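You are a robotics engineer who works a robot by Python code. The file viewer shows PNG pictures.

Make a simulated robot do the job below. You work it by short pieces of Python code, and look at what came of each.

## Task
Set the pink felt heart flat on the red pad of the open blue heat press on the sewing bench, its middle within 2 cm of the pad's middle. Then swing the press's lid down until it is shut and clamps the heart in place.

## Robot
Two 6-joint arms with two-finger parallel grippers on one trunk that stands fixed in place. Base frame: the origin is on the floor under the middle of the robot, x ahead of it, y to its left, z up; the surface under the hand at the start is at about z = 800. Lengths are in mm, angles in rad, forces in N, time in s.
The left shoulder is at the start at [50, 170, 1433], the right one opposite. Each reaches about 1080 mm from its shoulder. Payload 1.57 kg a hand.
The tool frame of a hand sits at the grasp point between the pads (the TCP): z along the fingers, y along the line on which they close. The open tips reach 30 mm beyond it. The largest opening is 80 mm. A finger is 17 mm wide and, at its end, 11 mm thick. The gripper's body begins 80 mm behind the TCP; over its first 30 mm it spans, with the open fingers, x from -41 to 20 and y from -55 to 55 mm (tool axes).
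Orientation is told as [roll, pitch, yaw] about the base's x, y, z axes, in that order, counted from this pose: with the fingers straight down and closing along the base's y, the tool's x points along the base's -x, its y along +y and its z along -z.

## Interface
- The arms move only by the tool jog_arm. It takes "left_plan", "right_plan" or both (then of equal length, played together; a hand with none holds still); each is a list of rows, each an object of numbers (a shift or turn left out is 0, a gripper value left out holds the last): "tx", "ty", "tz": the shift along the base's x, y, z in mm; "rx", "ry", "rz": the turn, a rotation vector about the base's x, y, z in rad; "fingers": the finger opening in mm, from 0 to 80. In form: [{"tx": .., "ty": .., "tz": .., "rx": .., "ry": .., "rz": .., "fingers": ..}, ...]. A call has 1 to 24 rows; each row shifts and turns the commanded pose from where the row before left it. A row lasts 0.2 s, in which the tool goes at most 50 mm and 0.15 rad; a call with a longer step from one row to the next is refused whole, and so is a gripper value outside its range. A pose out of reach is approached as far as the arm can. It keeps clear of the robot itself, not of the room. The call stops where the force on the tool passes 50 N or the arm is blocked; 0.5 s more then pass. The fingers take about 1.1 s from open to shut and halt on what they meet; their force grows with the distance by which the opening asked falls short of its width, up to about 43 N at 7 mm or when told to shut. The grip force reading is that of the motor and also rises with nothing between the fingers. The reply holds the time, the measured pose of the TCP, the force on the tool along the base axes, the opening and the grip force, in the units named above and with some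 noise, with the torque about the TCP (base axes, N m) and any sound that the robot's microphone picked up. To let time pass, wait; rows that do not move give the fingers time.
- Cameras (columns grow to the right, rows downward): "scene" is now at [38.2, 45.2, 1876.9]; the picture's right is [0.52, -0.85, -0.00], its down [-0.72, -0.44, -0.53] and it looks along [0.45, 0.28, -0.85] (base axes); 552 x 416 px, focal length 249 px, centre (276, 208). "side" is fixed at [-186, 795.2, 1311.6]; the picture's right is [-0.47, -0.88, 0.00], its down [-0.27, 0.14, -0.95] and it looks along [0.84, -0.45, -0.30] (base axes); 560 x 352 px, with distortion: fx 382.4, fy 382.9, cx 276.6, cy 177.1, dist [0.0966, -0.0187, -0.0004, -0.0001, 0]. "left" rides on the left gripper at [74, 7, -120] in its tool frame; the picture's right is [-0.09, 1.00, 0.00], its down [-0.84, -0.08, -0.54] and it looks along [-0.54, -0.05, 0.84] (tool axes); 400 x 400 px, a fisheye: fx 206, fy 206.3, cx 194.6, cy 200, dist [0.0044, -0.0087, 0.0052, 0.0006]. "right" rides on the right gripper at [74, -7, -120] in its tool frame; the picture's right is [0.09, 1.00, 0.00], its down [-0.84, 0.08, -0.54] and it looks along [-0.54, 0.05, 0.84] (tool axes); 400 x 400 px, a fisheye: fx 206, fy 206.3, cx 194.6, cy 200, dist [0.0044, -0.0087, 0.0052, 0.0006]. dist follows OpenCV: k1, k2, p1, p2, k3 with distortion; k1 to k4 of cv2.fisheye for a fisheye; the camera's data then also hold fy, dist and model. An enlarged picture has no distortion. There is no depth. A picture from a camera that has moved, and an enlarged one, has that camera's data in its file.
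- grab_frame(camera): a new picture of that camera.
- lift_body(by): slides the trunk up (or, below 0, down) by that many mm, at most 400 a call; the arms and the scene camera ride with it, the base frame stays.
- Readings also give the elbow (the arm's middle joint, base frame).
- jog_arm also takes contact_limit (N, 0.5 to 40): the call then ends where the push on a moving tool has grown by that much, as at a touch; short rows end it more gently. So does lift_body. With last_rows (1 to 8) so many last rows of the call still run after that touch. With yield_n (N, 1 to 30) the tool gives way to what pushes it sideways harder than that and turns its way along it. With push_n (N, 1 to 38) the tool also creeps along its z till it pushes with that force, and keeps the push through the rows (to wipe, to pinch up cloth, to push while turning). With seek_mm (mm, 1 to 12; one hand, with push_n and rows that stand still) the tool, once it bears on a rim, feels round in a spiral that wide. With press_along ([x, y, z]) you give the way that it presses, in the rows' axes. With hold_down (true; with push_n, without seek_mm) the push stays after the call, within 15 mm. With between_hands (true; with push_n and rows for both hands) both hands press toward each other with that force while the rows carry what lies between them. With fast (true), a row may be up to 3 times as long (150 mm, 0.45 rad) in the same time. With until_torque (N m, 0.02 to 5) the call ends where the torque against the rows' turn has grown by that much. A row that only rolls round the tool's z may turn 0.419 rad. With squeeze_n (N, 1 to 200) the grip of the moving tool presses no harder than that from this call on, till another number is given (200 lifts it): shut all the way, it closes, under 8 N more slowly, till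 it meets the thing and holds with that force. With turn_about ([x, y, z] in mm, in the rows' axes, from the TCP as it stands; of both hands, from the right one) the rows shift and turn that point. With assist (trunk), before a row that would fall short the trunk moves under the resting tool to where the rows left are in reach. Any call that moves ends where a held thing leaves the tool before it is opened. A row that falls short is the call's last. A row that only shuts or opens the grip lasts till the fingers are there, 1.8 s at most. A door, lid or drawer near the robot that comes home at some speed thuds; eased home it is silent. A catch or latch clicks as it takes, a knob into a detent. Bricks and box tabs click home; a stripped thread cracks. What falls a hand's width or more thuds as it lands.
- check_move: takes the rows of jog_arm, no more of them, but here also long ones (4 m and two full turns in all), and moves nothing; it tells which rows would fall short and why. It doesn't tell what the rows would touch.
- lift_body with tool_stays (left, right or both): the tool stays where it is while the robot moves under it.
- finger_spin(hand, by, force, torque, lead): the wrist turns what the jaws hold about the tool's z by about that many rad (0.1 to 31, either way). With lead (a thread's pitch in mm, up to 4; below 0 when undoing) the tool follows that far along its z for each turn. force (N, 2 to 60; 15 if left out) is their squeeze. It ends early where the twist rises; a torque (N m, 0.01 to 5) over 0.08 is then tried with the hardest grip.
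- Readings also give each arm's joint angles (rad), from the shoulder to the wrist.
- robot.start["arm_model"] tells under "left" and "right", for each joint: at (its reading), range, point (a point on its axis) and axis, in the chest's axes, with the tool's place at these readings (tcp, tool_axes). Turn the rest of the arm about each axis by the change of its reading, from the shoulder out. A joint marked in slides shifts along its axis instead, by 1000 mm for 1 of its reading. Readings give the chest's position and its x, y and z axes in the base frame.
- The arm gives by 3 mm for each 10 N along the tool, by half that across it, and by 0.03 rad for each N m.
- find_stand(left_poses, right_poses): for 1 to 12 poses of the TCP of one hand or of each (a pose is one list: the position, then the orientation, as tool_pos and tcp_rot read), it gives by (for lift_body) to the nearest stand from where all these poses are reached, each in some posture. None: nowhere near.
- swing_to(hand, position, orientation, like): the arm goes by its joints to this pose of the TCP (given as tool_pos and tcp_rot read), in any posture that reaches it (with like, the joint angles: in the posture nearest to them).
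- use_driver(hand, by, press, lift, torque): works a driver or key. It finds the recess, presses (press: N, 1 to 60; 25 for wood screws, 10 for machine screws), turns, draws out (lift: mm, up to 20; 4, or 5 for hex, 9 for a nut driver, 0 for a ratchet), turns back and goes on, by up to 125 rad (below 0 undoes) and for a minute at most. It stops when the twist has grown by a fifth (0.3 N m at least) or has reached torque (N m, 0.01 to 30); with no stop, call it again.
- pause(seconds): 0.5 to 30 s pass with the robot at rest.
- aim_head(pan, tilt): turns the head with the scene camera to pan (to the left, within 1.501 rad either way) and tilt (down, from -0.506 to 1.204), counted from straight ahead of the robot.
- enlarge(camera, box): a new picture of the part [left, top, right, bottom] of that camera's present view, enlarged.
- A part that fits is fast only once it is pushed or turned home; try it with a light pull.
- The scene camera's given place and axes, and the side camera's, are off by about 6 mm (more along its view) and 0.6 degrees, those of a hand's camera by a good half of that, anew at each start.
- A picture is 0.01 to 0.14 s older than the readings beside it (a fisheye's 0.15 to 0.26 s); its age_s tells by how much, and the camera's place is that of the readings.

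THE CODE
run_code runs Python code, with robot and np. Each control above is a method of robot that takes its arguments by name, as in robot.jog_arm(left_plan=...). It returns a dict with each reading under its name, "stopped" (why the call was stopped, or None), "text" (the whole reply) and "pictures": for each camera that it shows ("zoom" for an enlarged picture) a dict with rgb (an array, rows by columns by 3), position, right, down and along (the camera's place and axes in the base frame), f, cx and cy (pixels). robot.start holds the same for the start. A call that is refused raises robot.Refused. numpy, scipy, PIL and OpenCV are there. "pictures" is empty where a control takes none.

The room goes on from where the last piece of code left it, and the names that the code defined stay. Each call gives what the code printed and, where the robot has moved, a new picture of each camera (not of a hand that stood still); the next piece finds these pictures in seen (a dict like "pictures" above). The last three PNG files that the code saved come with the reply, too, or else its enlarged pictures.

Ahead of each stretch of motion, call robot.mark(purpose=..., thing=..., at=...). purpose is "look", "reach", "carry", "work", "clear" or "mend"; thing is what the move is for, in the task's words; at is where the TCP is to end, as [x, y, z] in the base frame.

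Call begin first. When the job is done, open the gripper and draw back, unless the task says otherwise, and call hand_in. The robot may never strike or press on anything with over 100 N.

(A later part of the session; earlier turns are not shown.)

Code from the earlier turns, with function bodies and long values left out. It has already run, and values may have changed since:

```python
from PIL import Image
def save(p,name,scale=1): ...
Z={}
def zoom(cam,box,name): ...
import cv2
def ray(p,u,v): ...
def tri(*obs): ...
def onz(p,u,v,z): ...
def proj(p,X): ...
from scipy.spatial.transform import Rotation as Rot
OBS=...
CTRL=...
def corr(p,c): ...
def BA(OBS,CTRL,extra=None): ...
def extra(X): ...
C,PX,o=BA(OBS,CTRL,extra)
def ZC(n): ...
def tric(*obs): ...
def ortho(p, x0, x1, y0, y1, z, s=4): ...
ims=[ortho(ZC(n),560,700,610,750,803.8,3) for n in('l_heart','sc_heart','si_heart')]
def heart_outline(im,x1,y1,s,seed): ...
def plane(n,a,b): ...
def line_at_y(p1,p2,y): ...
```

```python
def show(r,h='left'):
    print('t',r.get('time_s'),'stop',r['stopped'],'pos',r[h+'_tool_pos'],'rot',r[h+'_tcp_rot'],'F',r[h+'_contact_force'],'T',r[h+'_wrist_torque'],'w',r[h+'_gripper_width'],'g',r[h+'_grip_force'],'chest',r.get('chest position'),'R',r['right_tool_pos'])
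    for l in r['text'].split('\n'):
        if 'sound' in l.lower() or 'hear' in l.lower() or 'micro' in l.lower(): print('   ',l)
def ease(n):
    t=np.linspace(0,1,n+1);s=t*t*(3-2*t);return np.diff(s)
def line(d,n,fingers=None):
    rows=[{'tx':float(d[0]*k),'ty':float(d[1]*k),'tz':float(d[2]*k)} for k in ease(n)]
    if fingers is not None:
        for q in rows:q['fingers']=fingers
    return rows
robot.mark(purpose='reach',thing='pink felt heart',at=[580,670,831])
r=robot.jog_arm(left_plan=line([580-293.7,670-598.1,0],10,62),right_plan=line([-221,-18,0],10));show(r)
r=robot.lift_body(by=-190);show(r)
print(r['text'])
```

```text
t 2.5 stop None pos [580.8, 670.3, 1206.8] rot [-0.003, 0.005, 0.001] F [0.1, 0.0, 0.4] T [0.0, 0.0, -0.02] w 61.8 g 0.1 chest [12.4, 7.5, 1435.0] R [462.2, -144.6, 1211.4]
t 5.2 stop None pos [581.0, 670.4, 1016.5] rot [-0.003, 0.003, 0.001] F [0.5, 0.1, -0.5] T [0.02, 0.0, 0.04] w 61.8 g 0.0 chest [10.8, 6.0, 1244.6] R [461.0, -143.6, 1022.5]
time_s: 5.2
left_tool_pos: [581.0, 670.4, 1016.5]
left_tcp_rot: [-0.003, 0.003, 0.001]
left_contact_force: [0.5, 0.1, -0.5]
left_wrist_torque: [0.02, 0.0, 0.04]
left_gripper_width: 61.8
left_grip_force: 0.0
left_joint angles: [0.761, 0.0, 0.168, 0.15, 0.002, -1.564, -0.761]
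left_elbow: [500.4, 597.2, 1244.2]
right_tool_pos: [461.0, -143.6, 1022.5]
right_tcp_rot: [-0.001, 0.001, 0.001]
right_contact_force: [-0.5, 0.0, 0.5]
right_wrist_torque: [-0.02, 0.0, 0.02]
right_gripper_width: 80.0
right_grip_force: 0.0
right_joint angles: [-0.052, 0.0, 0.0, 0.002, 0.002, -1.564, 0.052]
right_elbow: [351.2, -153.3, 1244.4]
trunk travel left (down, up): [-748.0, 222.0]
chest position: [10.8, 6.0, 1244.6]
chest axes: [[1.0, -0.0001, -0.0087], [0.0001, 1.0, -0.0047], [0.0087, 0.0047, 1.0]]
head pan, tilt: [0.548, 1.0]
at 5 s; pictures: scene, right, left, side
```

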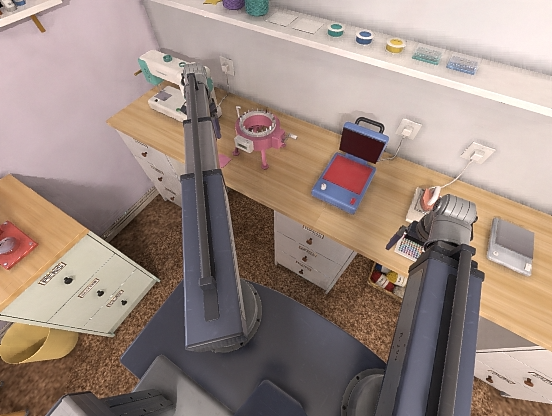

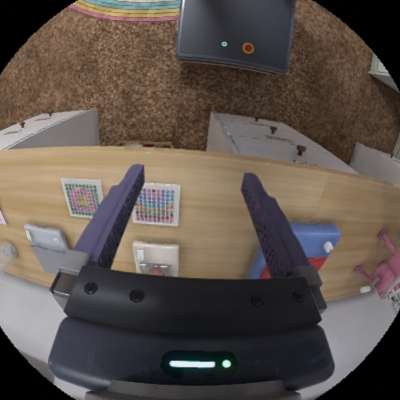

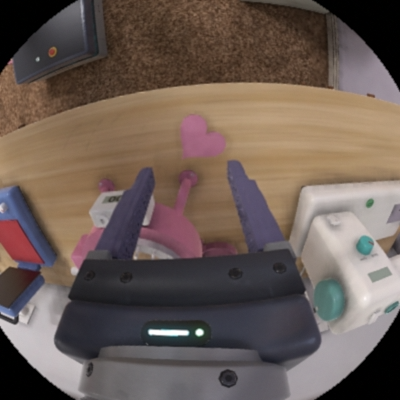

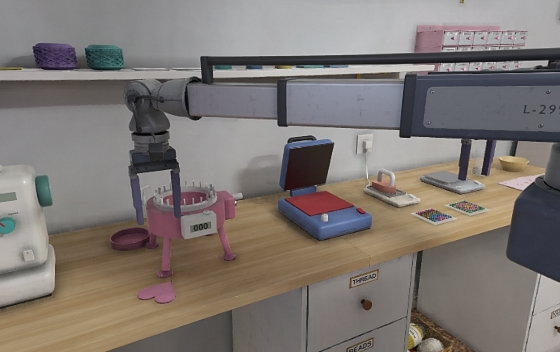

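```python
zoom('left',[160,100,250,190],'l_heart2')
im=ortho(ZC('l_heart2'),550,690,610,750,803.8,4);Image.fromarray(im).save('ortho.png')
o_,c_=heart_outline(im,690,750,4,(612,675));print(c_)
for x in range(566,600,3):
    s=o_[np.abs(o_[:,0]-x)<0.3];print(x,s[:,1].min(),s[:,1].max())
zoom('side',[105,125,235,305],'si_a')
for X in ([572.5,701.3,986.5],[572.5,639.5,986.5]):print(proj(ZC('si_a'),X))
```

```text
l_heart2 (400, 400, 3) {'position': [507.5, 677.8, 1137.4], 'right': [0.091, 0.9958, -0.0017], 'down': [0.8386, -0.0758, 0.5395], 'along': [0.5371, -0.0506, -0.842], 'f': 813.1, 'cx': 152.6, 'cy': 439.3, 'age_s': 0.225}
[605.8 680.3]
566 658.25 684.25
569 655.25 687.25
572 653.75 690.0
575 652.25 691.75
578 650.5 692.25
581 649.5 693.0
584 649.25 693.5
587 649.0 693.25
590 648.75 692.5
593 648.5 702.0
596 648.25 712.75
599 648.25 715.5
si_a (350, 560, 3) {'position': [-186.0, 795.2, 1311.6], 'right': [-0.4671, -0.8842, 0.0], 'down': [-0.2652, 0.1401, -0.954], 'along': [0.8435, -0.4456, -0.2999], 'f': 750.7, 'cx': 485.6, 'cy': 101.8, 'age_s': 0.11}
[228.6 193.9]
[288.2 182.7]
at 5 s; pictures: l_heart2.png, ortho.png, si_a.png
```

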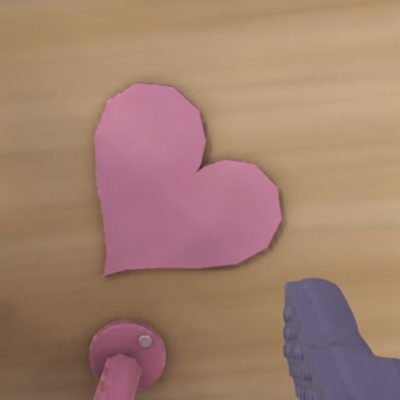

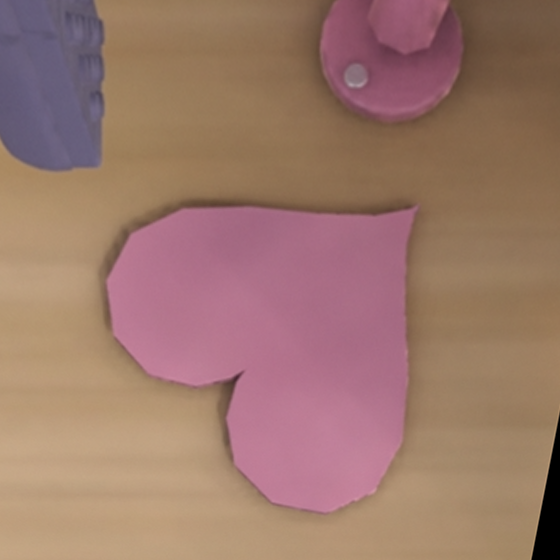

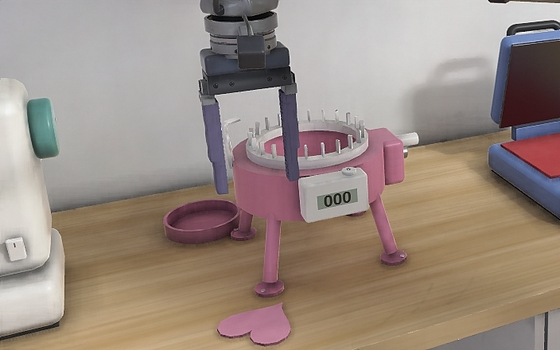

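```python
r=robot.lift_body(by=-175);show(r)
zoom('left',[110,110,290,290],'l_heart3')
zoom('side',[115,255,205,311],'si_b')
```

```text
t 7.8 stop None pos [580.4, 670.8, 840.0] rot [-0.003, 0.003, 0.001] F [-0.3, 0.4, -0.1] T [0.0, 0.0, 0.0] w 61.8 g 0.1 chest [9.5, 4.5, 1069.9] R [460.3, -144.7, 846.3]
l_heart3 (400, 400, 3) {'position': [507.4, 677.4, 962.6], 'right': [0.0923, 0.9958, -0.0017], 'down': [0.8378, -0.0767, 0.5405], 'along': [0.5381, -0.0513, -0.8413], 'f': 395.4, 'cx': 186.1, 'cy': 199.8, 'age_s': 0.202}
si_b (350, 560, 3) {'position': [-186.0, 795.2, 1311.6], 'right': [-0.4671, -0.8842, 0.0], 'down': [-0.2652, 0.1401, -0.954], 'along': [0.8435, -0.4456, -0.2999], 'f': 2410.1, 'cx': 1001.8, 'cy': -481.4, 'age_s': 0.087}
at 8 s; pictures: scene, right, left, side, l_heart3.png, si_b.png
```

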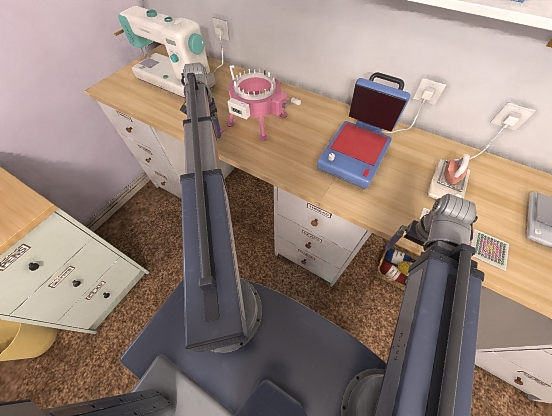

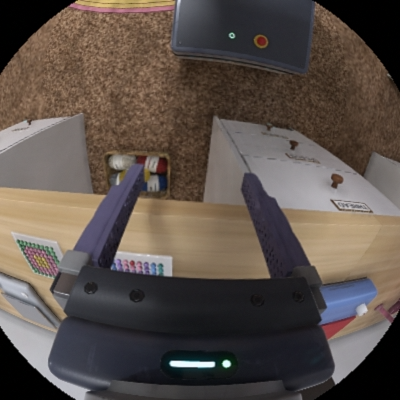

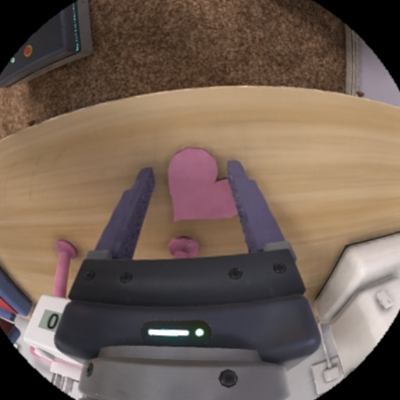

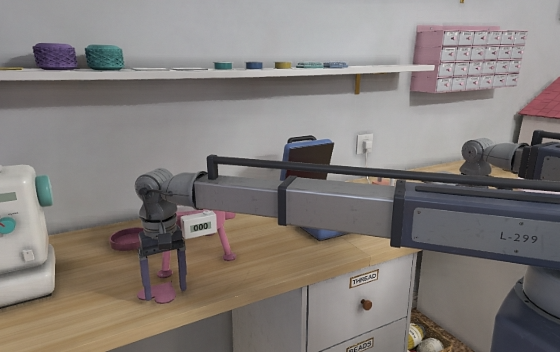

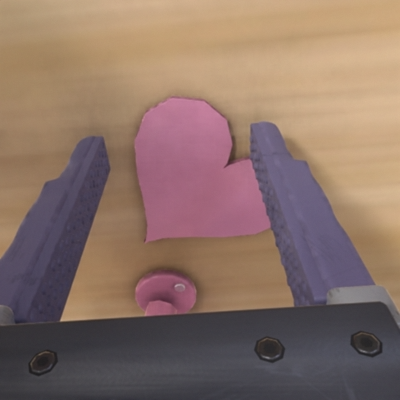

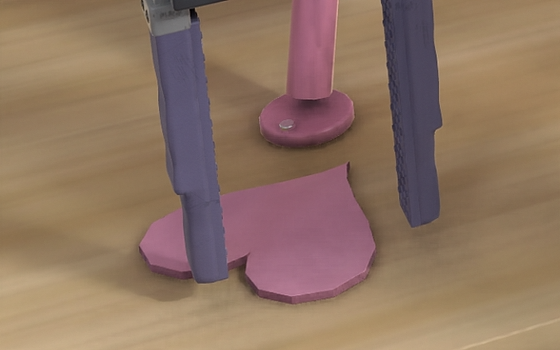

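```python
zoom('scene',[315,62,425,192],'sc_press3')
r=robot.lift_body(by=-12,contact_limit=2.5);show(r)
zoom('side',[115,255,205,311],'si_b')
```

```text
sc_press3 (416, 552, 3) {'position': [35.5, 45.0, 1511.9], 'right': [0.5207, -0.8537, -0.0006], 'down': [-0.7229, -0.4405, -0.5323], 'along': [0.4542, 0.2776, -0.8465], 'f': 797.4, 'cx': -24.8, 'cy': 467.2, 'age_s': 0.037}
t 9.1 stop the force on the tool changed by as much as was asked; the commanded pose is now the measured one pos [580.6, 670.1, 834.0] rot [0.003, 0.0, -0.001] F [0.1, 0.6, 2.9] T [0.14, 0.01, 0.01] w 61.8 g 0.0 chest [10.7, 4.7, 1062.2] R [460.4, -142.8, 837.0]
si_b (350, 560, 3) {'position': [-186.0, 795.2, 1311.6], 'right': [-0.4671, -0.8842, 0.0], 'down': [-0.2652, 0.1401, -0.954], 'along': [0.8435, -0.4456, -0.2999], 'f': 2410.1, 'cx': 1001.8, 'cy': -481.4, 'age_s': 0.109}
at 9 s; pictures: scene, right, left, side, sc_press3.png, si_b.png
```

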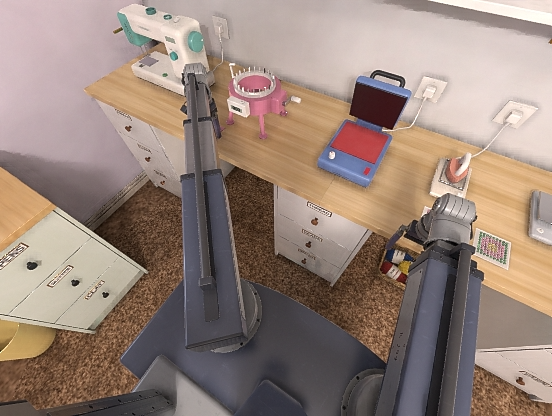

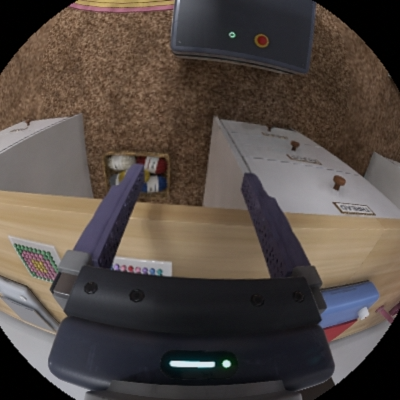

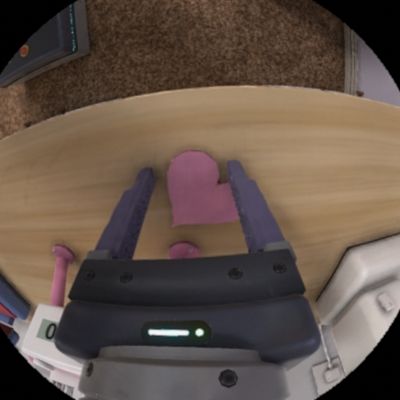

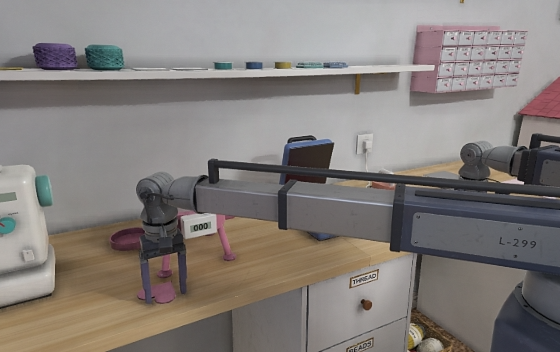

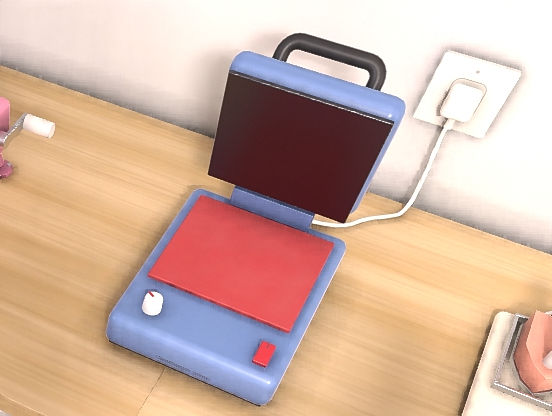

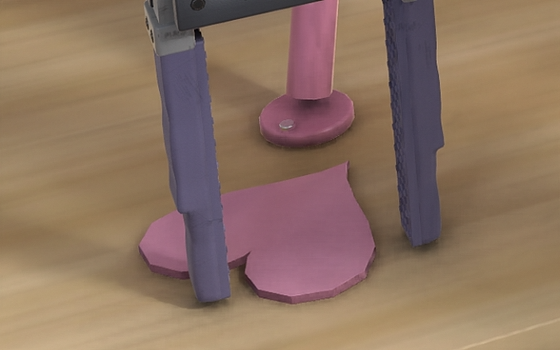

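```python
zoom('left',[140,135,250,245],'l_heart4')
zoom('side',[135,276,195,313],'si_c')
P=np.array([580.6,670.1,834.0])
for dx,dy in((-8.5,30.9),(8.5,30.9),(-8.5,-30.9),(8.5,-30.9)):
    X=P+[dx,dy,-30];print(dx,dy,proj(ZC('si_c'),X),proj(ZC('l_heart4'),X))
for k in('tip','notch','screw'):print(k,proj(ZC('si_c'),PX[k]),proj(ZC('l_heart4'),PX[k]))
save(Z['l_heart4'],'l4.png',2);save(Z['si_c'],'sic.png',2)
```

```text
l_heart4 (400, 400, 3) {'position': [508.5, 676.8, 955.1], 'right': [0.0933, 0.9956, 0.0025], 'down': [0.8376, -0.0798, 0.5405], 'along': [0.5383, -0.0483, -0.8413], 'f': 707.0, 'cx': 198.2, 'cy': 237.7, 'age_s': 0.224}
si_c (350, 560, 3) {'position': [-186.0, 795.2, 1311.6], 'right': [-0.4671, -0.8842, 0.0], 'down': [-0.2652, 0.1401, -0.954], 'along': [0.8435, -0.4456, -0.2999], 'f': 3649.0, 'cx': 1326.9, 'cy': -925.9, 'age_s': 0.109}
-8.5 30.9 [162.3 253.9] [320.2  94.3]
8.5 30.9 [148.  214.5] [320.1 160.4]
-8.5 -30.9 [431.1 179.6] [ 55.1 117.8]
8.5 -30.9 [412.9 142.6] [ 68.9 181.6]
tip [338.9  48.5] [123.2 331.9]
notch [184.3 188.5] [281.4 187.6]
screw [245.9  -9. ] [189.5 416.4]
at 9 s; pictures: si_c.png, l4.png, sic.png
```

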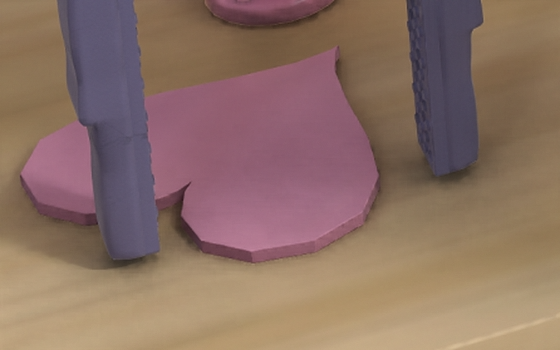

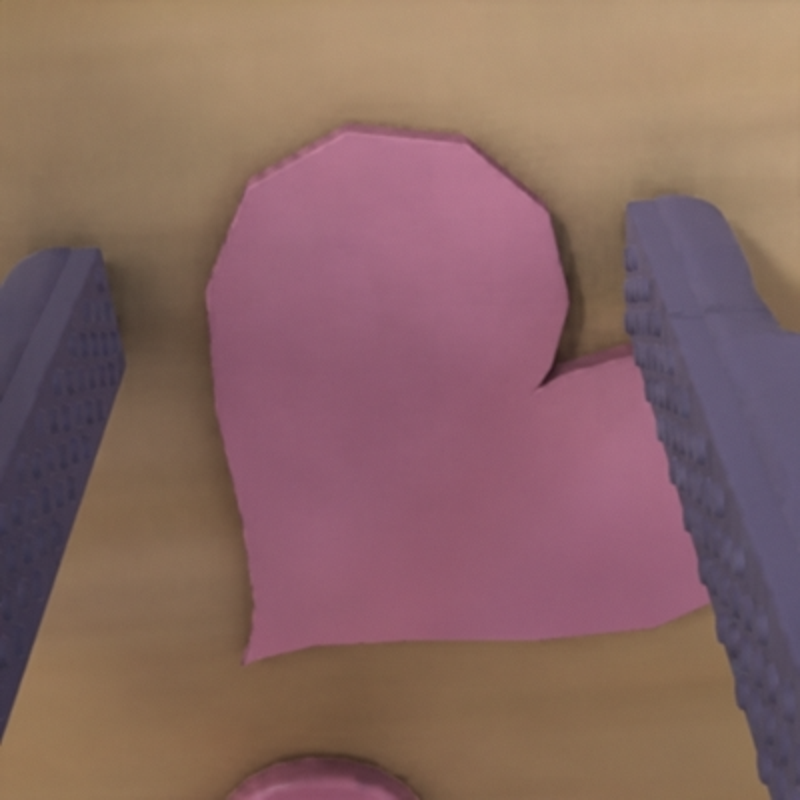

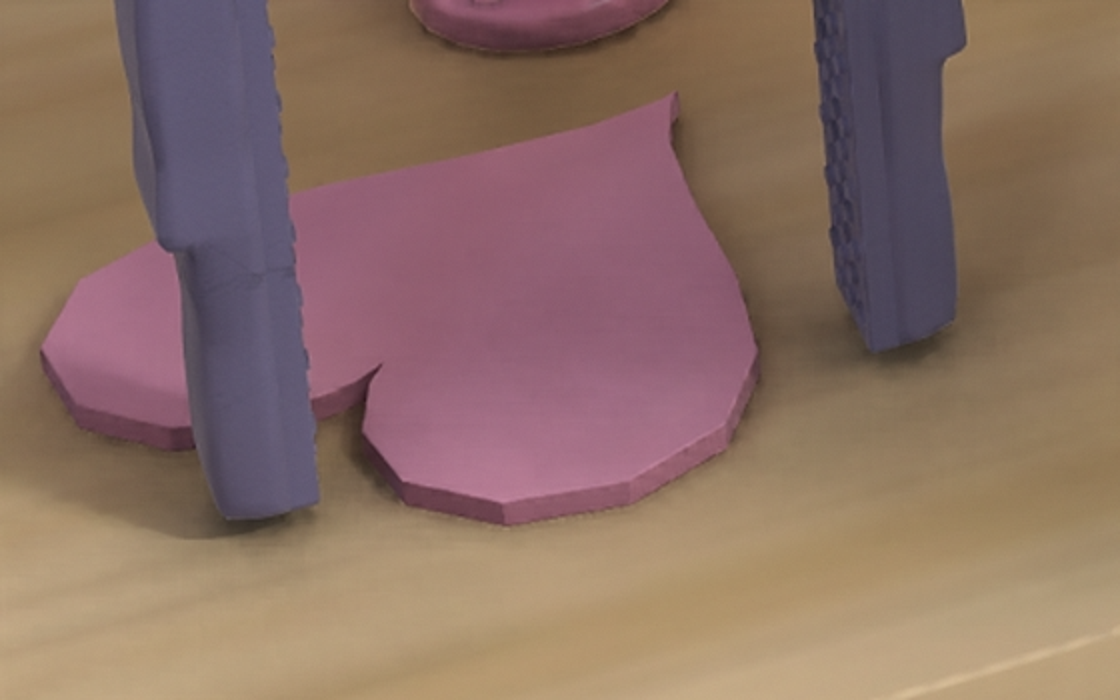

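```python
# refine left camera with the fingertips as control points
OBS2=dict(OBS)
OBS2['tip']=OBS['tip']+[('l_heart2',104,277),('l_heart4',122.3,331.8),('si_c',337.5,46)]
OBS2['notch']=[('l_heart2',197,171),('l_heart4',269.7,193.8),('si_c',191,181)]
OBS2['screw']=OBS['screw']+[('l_heart2',145,341),('l_heart3',180,287)]
OBS2['v1']=[('l_heart4',172.3,65.3),('si_c',314.5,240.5)]
OBS2['v2']=[('l_heart4',230.8,71.3),('si_c',251,250.5)]
OBS2['v3']=[('l_heart4',273.8,105.8),('si_c',201.5,239.5)]
OBS2['v4']=[('l_heart4',283.3,148.8),('si_c',181,213)]
OBS2['v0']=[('l_heart4',124.3,93.3),('si_c',361.5,213)]
OBS2['v-1']=[('l_heart4',104.3,145.8),('si_c',377.5,172)]
Rm=Rot.from_euler('xyz',[0.003,0,-0.001]).as_matrix()
CTRL2=CTRL+[('l_heart4',313.8,101,P+Rm@[-7.5,30.9,-30]),('l_heart4',50.3,124,P+Rm@[-7.5,-30.9,-30]),('l_heart4',62.5,183,P+Rm@[8,-30.9,-30]),
 ('si_c',159,251,P+Rm@[-7.5,30.9,-30]),('si_c',435,176,P+Rm@[-7.5,-30.9,-30])]*4
def extra2(X):
    zs=np.array([X[k][2] for k in('tip','notch','v-1','v0','v1','v2','v3','v4')])
    return extra(X)+list((zs-zs.mean())*3)
C,PX,o=BA(OBS2,CTRL2,extra2)
print(o.cost,len(o.fun),np.abs(o.fun).max())
for k in C:print(k,C[k][:3],np.degrees(C[k][3:]).round(2).tolist())
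for k in PX:print(k,PX[k])
im=ortho(ZC('l_heart2'),550,690,610,750,PX['tip'][2],5)
o_,c_=heart_outline(im,690,750,5,(612,675));print('centroid',c_)
o_=np.vstack([o_,PX['tip'][:2]])
for a in np.arange(-8,4,1.):
    n=np.array([-np.sin(np.radians(a)),np.cos(np.radians(a))]);d=o_@n
    print(a,round(np.ptp(d),1),o_[d.argmax()],o_[d.argmin()],round((d.max()+d.min())/2,1))
for N in(32,36,40):
    t=np.arange(N)*2*np.pi/N;H=np.c_[16*np.sin(t)**3,13*np.cos(t)-5*np.cos(2*t)-2*np.cos(3*t)-np.cos(4*t)]*90/32
    w=[(np.ptp(H@[np.cos(a),np.sin(a)]),np.degrees(a)) for a in np.radians(np.arange(0,90,.25))];print(N,min(w),np.linalg.norm(np.diff(H,axis=0),axis=1)[:12])
Image.fromarray(im).save('ortho.png')
```

```text
44.084448051561345 257 2.0727900753364565
sc [ 1.8  1.7 -4.4] [-0.29, 0.33, 0.32]
si [-1.9 -1.2  0.6] [-0.11, -0.21, -0.02]
l [ 2.8  1.6 -4.1] [-0.25, 0.12, -0.2]
r [ 0.9 -0.7 -0.7] [0.25, -0.04, 0.2]
tip [638.2 646.5 804. ]
notch [596.6 690.2 804.1]
screw [669.3 662.2 807. ]
screw2 [671.  477.2 807.6]
cbtn [648.1 549.4 956.7]
c000 [635.9 569.8 926.1]
padFL [711.4 215.5 856.4]
padFR [713.3  47.1 856.6]
padBL [868.7 216.  856.5]
padBR [871.7  48.4 856.6]
knob [670.8 191.4 867.2]
plTL [ 834.7  216.3 1035.2]
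plTR [ 835.1   47.5 1034.9]
plBL [873.8 215.1 884.3]
plBR [874.1  47.4 883.7]
b1 [ 572.3 -158.7  804.3]
b2 [ 573.7 -256.8  804.9]
b3 [ 672.5 -256.5  804.5]
b4 [ 671.6 -158.1  804.4]
g1 [ 574.8 -317.8  804.3]
g2 [ 574.9 -416.5  804.4]
g4 [ 672.7 -317.5  804.4]
isw [ 747.4 -240.   829.1]
scb [ 743.  -474.   828.1]
v1 [561.5 669.4 803.9]
v2 [564.1 682.6 803.9]
v3 [573.3 692.  803.9]
v4 [584.6 694.  804. ]
v0 [567.1 657.6 803.9]
v-1 [579.9 650.8 804. ]
centroid [604.9 681.3]
-8.0 79.1 [619.  724.6] [580.2 650.2] 764.2
-7.0 78.6 [619.  724.6] [580.2 650.2] 755.3
-6.0 78.0 [619.  724.6] [580.2 650.2] 746.3
-5.0 77.5 [619.  724.6] [584.2 649.8] 737.0
-4.0 77.1 [619.  724.6] [594.2 649. ] 727.4
-3.0 77.1 [619.  724.6] [637.2 646.4] 717.4
-2.0 77.5 [619.  724.6] [637.2 646.4] 707.0
-1.0 77.9 [619.  724.6] [637.2 646.4] 696.4
0.0 78.2 [619.  724.6] [637.2 646.4] 685.5
1.0 78.6 [617.  724.6] [637.8 646.4] 674.4
2.0 78.9 [617.  724.6] [637.8 646.4] 663.2
3.0 79.2 [617.  724.6] [637.8 646.4] 651.7
32 (np.float64(78.25360413790004), np.float64(42.5)) [ 2.2  5.9  8.3  9.4 10.  10.4 10.5 10.3 10.8 12.2 13.3 13.1]
36 (np.float64(78.5381123704508), np.float64(42.5)) [ 1.7  4.8  6.9  8.1  8.6  9.1  9.4  9.3  9.2  9.6 10.6 11.7]
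40 (np.float64(78.64863602639389), np.float64(42.5)) [1.4 3.9 5.8 7.  7.6 8.  8.3 8.5 8.4 8.3 8.6 9.4]
at 9 s; pictures: ortho.png
```

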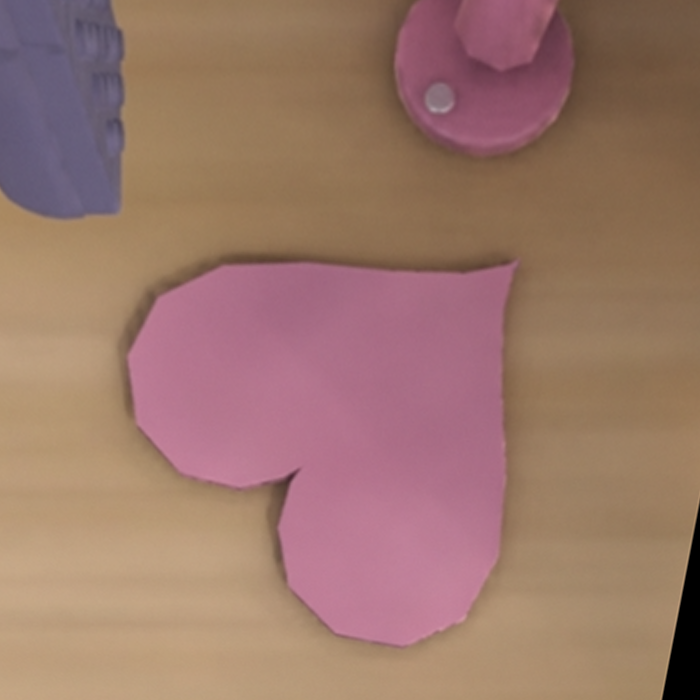

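```python
def RE(rpy): return Rot.from_euler('xyz',rpy)
def rows_from(poses,fingers=None):
    rows=[]
    for i in range(1,len(poses)):
        d=np.array(poses[i][0])-np.array(poses[i-1][0]);w=(poses[i][1]*poses[i-1][1].inv()).as_rotvec()
        q=dict(zip(('tx','ty','tz','rx','ry','rz'),map(float,np.r_[d,w])))
        f=fingers[i-1] if isinstance(fingers,(list,np.ndarray)) else fingers
        if f is not None:q['fingers']=float(f)
        rows.append(q)
    return rows
LW=220.
def planar(p0,R0,xy1,R1,n):
    # poses with the wrist kept at its height
    W=p0[2]-LW*R0.apply([0,0,-1])[2];w=(R1*R0.inv()).as_rotvec();out=[]
    for s in np.r_[0,np.cumsum(ease(n))]:
        R=Rot.from_rotvec(w*s)*R0;xy=np.array(p0[:2])*(1-s)+np.array(xy1)*s
        out.append((np.r_[xy,W+LW*R.apply([0,0,-1])[2]],R))
    return out
def cur(r): return np.array(r['left_tool_pos'],float),RE(r['left_tcp_rot'])
robot.mark(purpose='reach',thing='pink felt heart',at=[613,686.4,831])
r=robot.lift_body(by=5);show(r)
p0,R0=cur(r)
r=robot.jog_arm(left_plan=rows_from(planar(p0,R0,[613.0,686.4],RE([0,-0.1,-0.061]),5),80));show(r)
zoom('left',[125,100,265,240],'l_heart5')
zoom('side',[130,268,200,312],'si_d')
save(Z['l_heart5'],'l5.png',2);save(Z['si_d'],'sid.png',2)
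```

```text
t 9.8 stop None pos [580.4, 670.8, 837.4] rot [-0.002, 0.002, -0.003] F [-0.7, 0.9, -0.2] T [-0.02, 0.0, 0.05] w 61.8 g 0.1 chest [9.6, 5.4, 1066.5] R [459.5, -143.8, 842.9]
t 11.0 stop None pos [613.3, 687.6, 838.2] rot [-0.006, -0.097, -0.057] F [-0.5, -0.5, 0.2] T [-0.04, 0.0, -0.03] w 80.0 g 0.1 chest [9.7, 5.5, 1066.3] R [459.7, -143.7, 842.6]
l_heart5 (400, 400, 3) {'position': [530.5, 698.9, 951.8], 'right': [0.1469, 0.9891, 0.0055], 'down': [0.7747, -0.1185, 0.6211], 'along': [0.615, -0.0869, -0.7837], 'f': 518.9, 'cx': 198.5, 'cy': 289.5, 'age_s': 0.208}
si_d (350, 560, 3) {'position': [-186.0, 795.2, 1311.6], 'right': [-0.4671, -0.8842, 0.0], 'down': [-0.2652, 0.1401, -0.954], 'along': [0.8435, -0.4456, -0.2999], 'f': 3068.3, 'cx': 1160.3, 'cy': -715.9, 'age_s': 0.126}
at 11 s; pictures: scene, right, left, side, si_d.png, l5.png, sid.png
```

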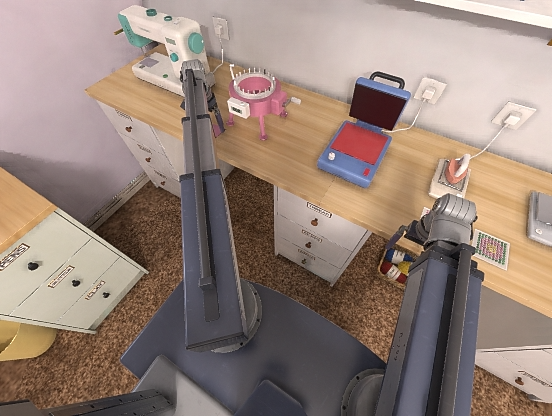

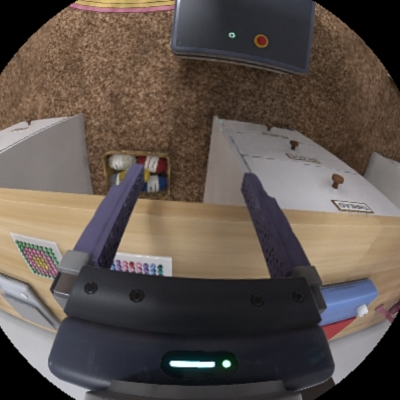

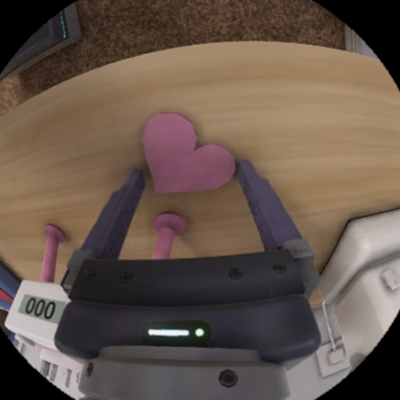

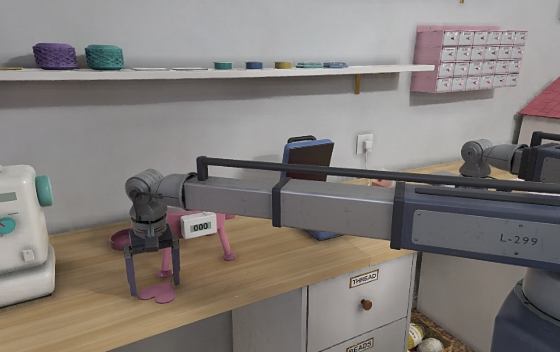

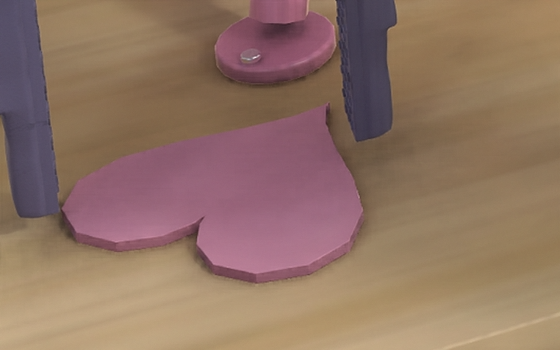

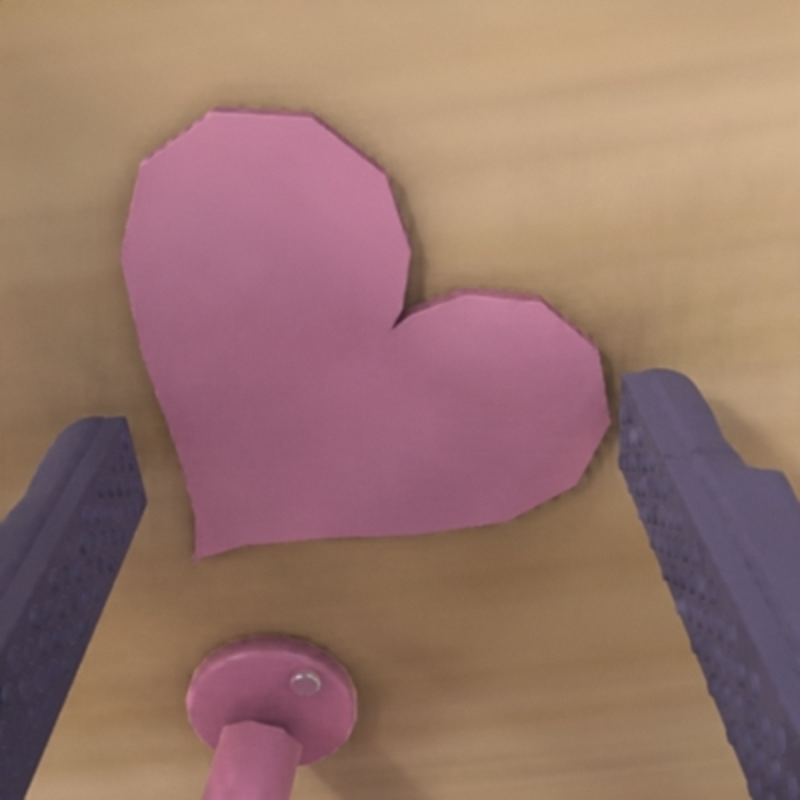

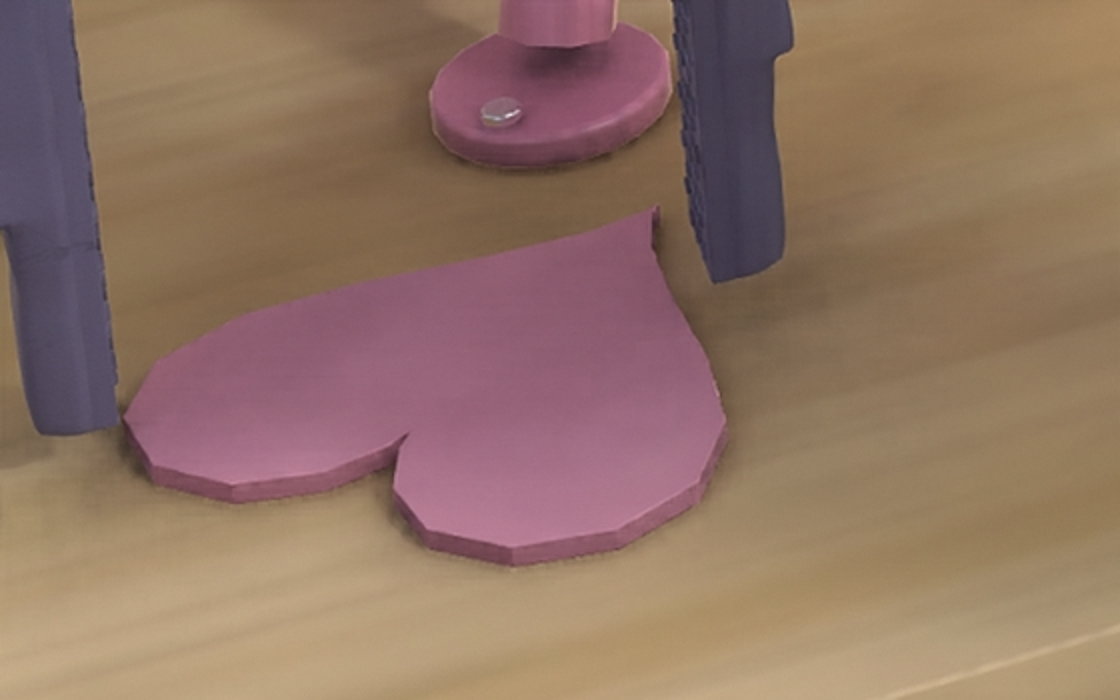

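```python
p5=ZC('l_heart5');pp,RR=cur(r)
ydir=RR.apply([0,1,0]);xdir=RR.apply([1,0,0])
def loc(X):return np.array([(X-pp)@xdir,(X-pp)@ydir]).round(1)
for n,(u,v),z in(('Lfinger',(623,376),807.6),('Rfinger near',(126,418),807.9),('Rfinger far',(146,502),809.4),('vertex',(609,422),804),('tip',(195,560),804),('side',(145,358),804),('side2',(123,258),804)):
    print(n,loc(onz(p5,u/2-.25,v/2-.25,z)))
pd_=ZC('si_d')
for n,(u,v),z in(('Lfinger',(118,425),807.6),('Rfinger near',(713,282),807.9),('vertex',(122,415),804),('tip',(656,206),804),('side',(707,357),804),('side2',(724,416),804)):
    print(n,loc(onz(pd_,u/2-.25,v/2-.25,z)))
```

```text
Lfinger [-7.  39.3]
Rfinger near [ -6.7 -40.8]
Rfinger far [  8.9 -40.9]
vertex [ 3.  38.1]
tip [ 25.4 -36.8]
side [-15.3 -36.4]
side2 [-31.7 -35.8]
Lfinger [-6.3 39.1]
Rfinger near [ -5.5 -42.9]
vertex [ 1.3 38.2]
tip [ 23.9 -39.6]
side [-18.4 -39.4]
side2 [-33.9 -39. ]
at 11 s; pictures: none, as the robot has not moved
```

```python
r=robot.lift_body(by=-9,contact_limit=2.0);show(r)
zoom('left',[125,100,265,240],'l_heart6')
zoom('side',[125,268,195,312],'si_e')
save(Z['l_heart6'],'l5.png',2);save(Z['si_e'],'sid.png',2)
```

```text
t 12.4 stop the force on the tool changed by as much as was asked; the commanded pose is now the measured one pos [613.7, 685.6, 830.9] rot [0.001, -0.098, -0.056] F [0.5, -0.7, 4.1] T [0.15, -0.01, 0.0] w 79.9 g 0.1 chest [8.5, 4.7, 1056.9] R [460.9, -142.8, 833.7]
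l_heart6 (400, 400, 3) {'position': [530.6, 698.0, 943.2], 'right': [0.1463, 0.9892, 0.0088], 'down': [0.7742, -0.12, 0.6214], 'along': [0.6157, -0.0841, -0.7834], 'f': 518.9, 'cx': 198.5, 'cy': 289.5, 'age_s': 0.223}
si_e (350, 560, 3) {'position': [-186.0, 795.2, 1311.6], 'right': [-0.4671, -0.8842, 0.0], 'down': [-0.2652, 0.1401, -0.954], 'along': [0.8435, -0.4456, -0.2999], 'f': 3068.3, 'cx': 1199.2, 'cy': -715.3, 'age_s': 0.074}
at 12 s; pictures: scene, right, left, side, si_e.png, l5.png, sid.png
```

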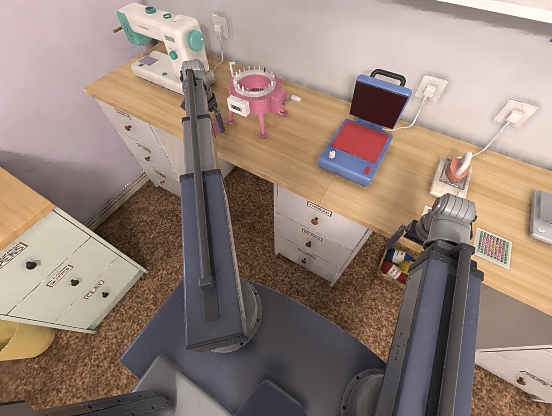

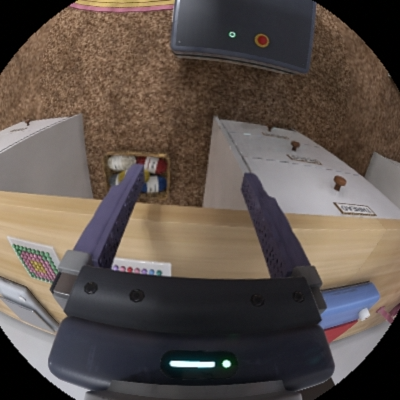

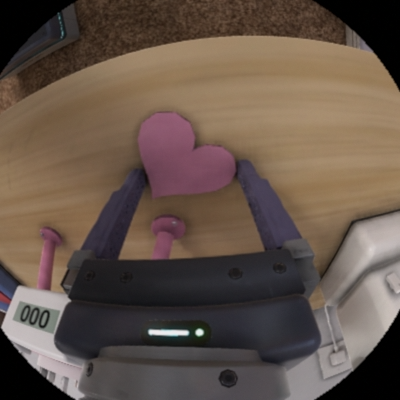

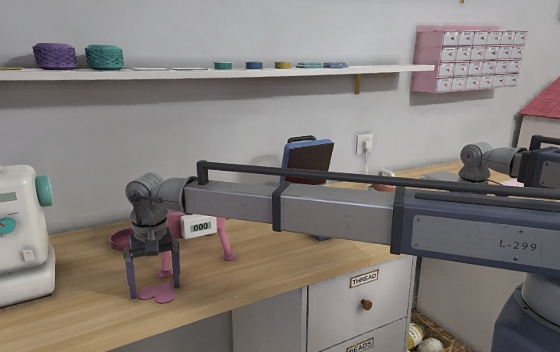

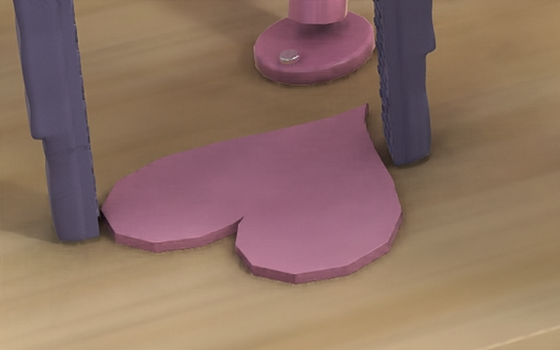

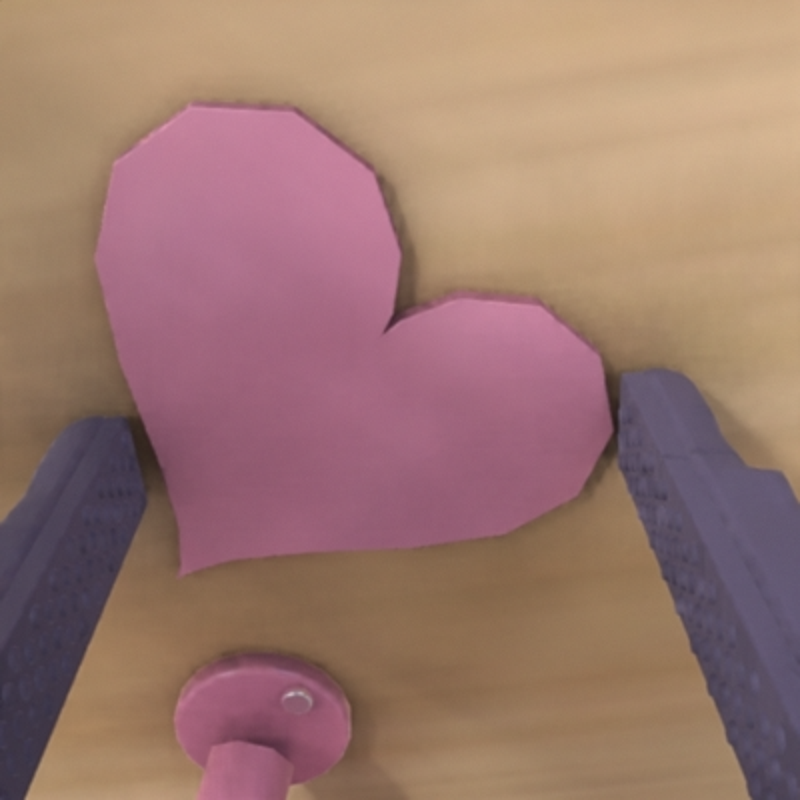

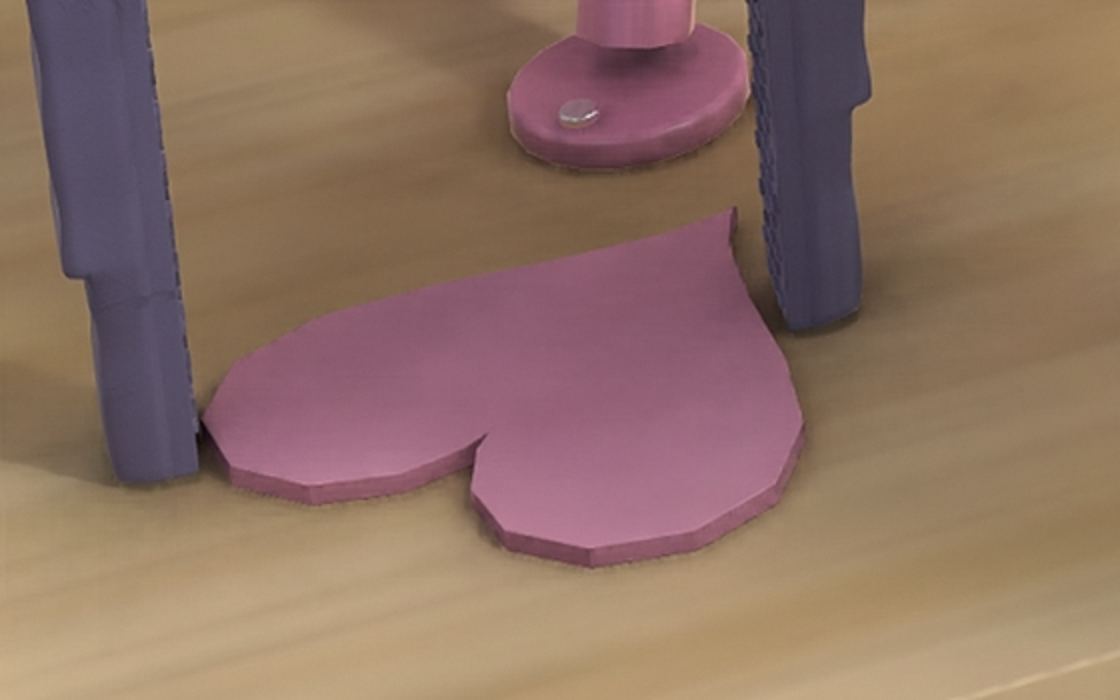

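```python
r=robot.jog_arm(left_plan=[{'fingers':66}],squeeze_n=15);show(r)
zoom('left',[125,100,265,240],'l_heart7')
```

```text
t 13.4 stop None pos [615.4, 686.0, 832.1] rot [-0.002, -0.094, -0.056] F [0.1, -0.7, 0.5] T [-0.02, 0.0, 0.03] w 77.2 g 12.2 chest [9.4, 4.7, 1058.4] R [461.6, -142.6, 835.3]
l_heart7 (400, 400, 3) {'position': [530.7, 698.9, 944.0], 'right': [0.1464, 0.9892, 0.007], 'down': [0.7759, -0.1193, 0.6194], 'along': [0.6136, -0.0853, -0.785], 'f': 518.9, 'cx': 198.5, 'cy': 289.5, 'age_s': 0.219}
at 13 s; pictures: scene, side, l_heart7.png
```

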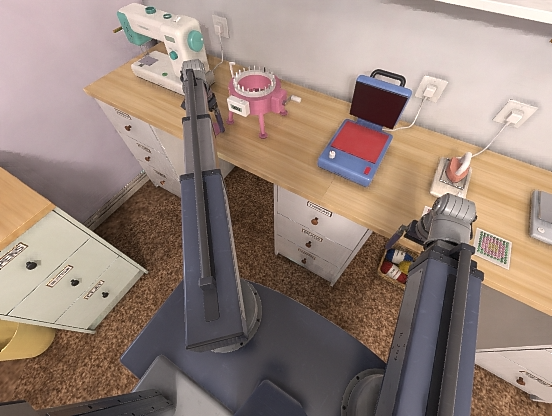

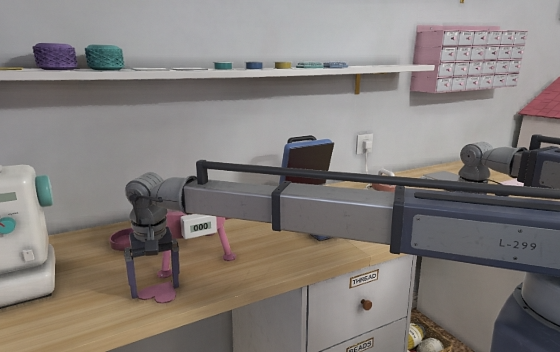

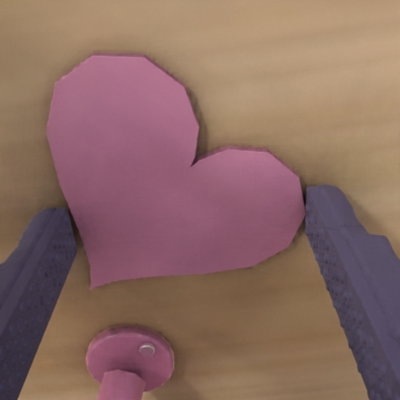

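```python
robot.mark(purpose='carry',thing='pink felt heart',at=[798,136,888])
r=robot.lift_body(by=85);show(r)
zoom('left',[125,100,265,240],'l_heart8')
zoom('side',[105,205,235,295],'si_f')
```

```text
t 15.0 stop None pos [615.4, 686.7, 914.8] rot [-0.002, -0.095, -0.056] F [0.4, -0.4, 0.3] T [0.02, 0.0, 0.0] w 77.2 g 12.4 chest [9.7, 5.0, 1142.8] R [461.4, -142.7, 918.8]
l_heart8 (400, 400, 3) {'position': [532.0, 698.8, 1028.1], 'right': [0.1468, 0.9891, 0.0069], 'down': [0.7757, -0.1195, 0.6197], 'along': [0.6138, -0.0856, -0.7848], 'f': 518.9, 'cx': 198.5, 'cy': 289.5, 'age_s': 0.23}
si_f (350, 560, 3) {'position': [-186.0, 795.2, 1311.6], 'right': [-0.4671, -0.8842, 0.0], 'down': [-0.2652, 0.1401, -0.954], 'along': [0.8435, -0.4456, -0.2999], 'f': 1498.9, 'cx': 690.8, 'cy': -107.4, 'age_s': 0.081}
at 15 s; pictures: scene, right, left, side, l_heart8.png, si_f.png
```

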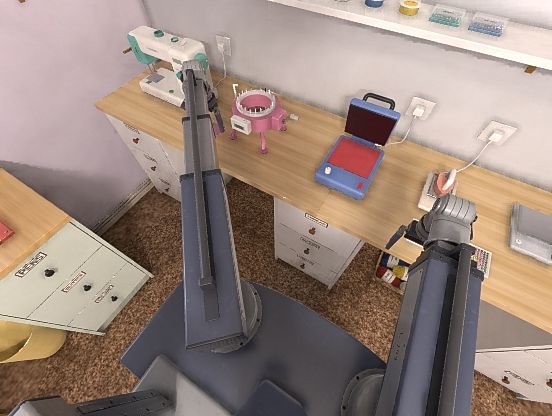

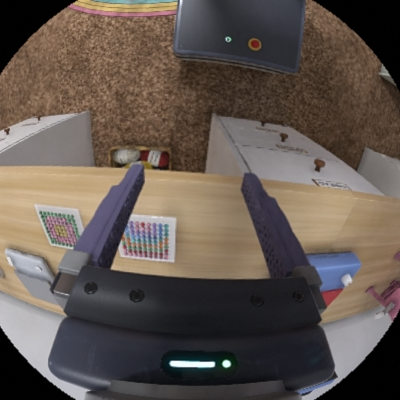

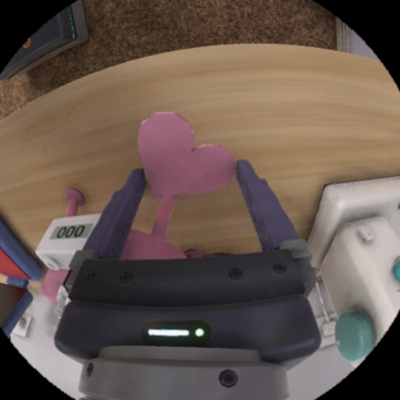

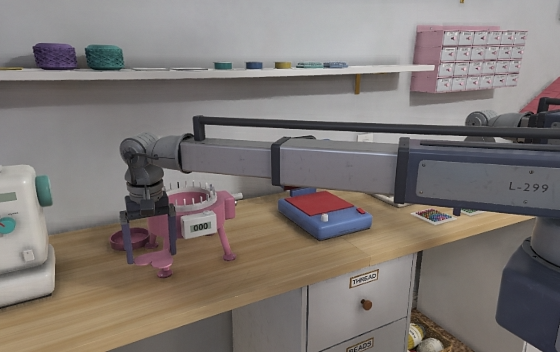

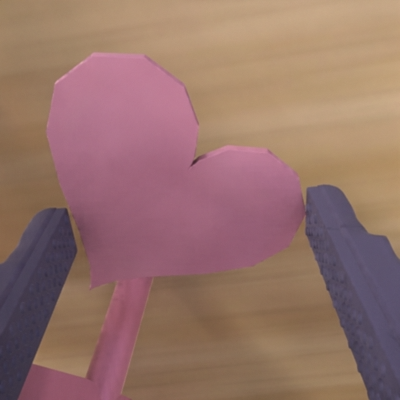

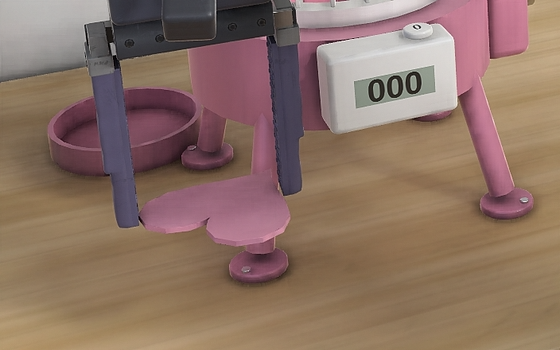

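```python
from scipy.interpolate import splprep,splev,CubicSpline
def curve(p0,R0,way,R1,n):
    pts=np.vstack([p0[:2],way]);d=np.r_[0,np.cumsum(np.linalg.norm(np.diff(pts,axis=0),axis=1))]
    cs=CubicSpline(d/d[-1],pts,bc_type='natural')
    W=p0[2]-LW*R0.apply([0,0,-1])[2];w=(R1*R0.inv()).as_rotvec();out=[]
    for s in np.r_[0,np.cumsum(ease(n))]:
        R=Rot.from_rotvec(w*s)*R0
        out.append((np.r_[cs(s),W+LW*R.apply([0,0,-1])[2]],R))
    return out
p0,R0=cur(r)
ps=curve(p0,R0,[[582,645],[572,560],[590,430],[680,230],[794,137.5]],Rot.from_rotvec([0,0,0.056])*R0,22)
print(np.array([p for p,_ in ps]))
rows=rows_from(ps)
c=robot.check_move(left_plan=rows);print(c['text'])
if 'every row' in c['text']:
    r=robot.jog_arm(left_plan=rows);show(r)
    zoom('side',[255,110,395,250],'si_g')
```

```text
[[615.4 686.7 914.8]
 [612.6 683.9 914.8]
 [604.8 675.7 914.8]
 [593.3 662.4 914.8]
 [581.1 643.2 914.8]
 [573.2 616.8 914.8]
 [571.  583.7 914.8]
 [572.9 546.4 914.8]
 [576.8 507.3 914.8]
 [582.7 467.  914.8]
 [591.  425.4 914.8]
 [602.1 383.  914.8]
 [616.1 341.1 914.8]
 [633.4 301.4 914.8]
 [653.6 265.4 914.8]
 [676.5 234.1 914.8]
 [701.  208.2 914.8]
 [725.4 186.9 914.8]
 [747.9 169.7 914.8]
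 [767.  156.  914.8]
 [781.6 146.  914.8]
 [790.8 139.7 914.8]
 [794.  137.5 914.8]]
every row is in reach
t 19.7 stop None pos [792.0, 138.2, 917.6] rot [-0.007, -0.098, 0.002] F [-0.1, -0.9, -0.4] T [0.02, 0.01, 0.02] w 77.2 g 12.1 chest [10.4, 5.1, 1143.2] R [461.5, -143.4, 918.8]
si_g (350, 560, 3) {'position': [-186.0, 795.2, 1311.6], 'right': [-0.4671, -0.8842, 0.0], 'down': [-0.2652, 0.1401, -0.954], 'along': [0.8435, -0.4456, -0.2999], 'f': 960.3, 'cx': 159.7, 'cy': 167.7, 'age_s': 0.081}
at 20 s; pictures: scene, left, side, si_g.png
```

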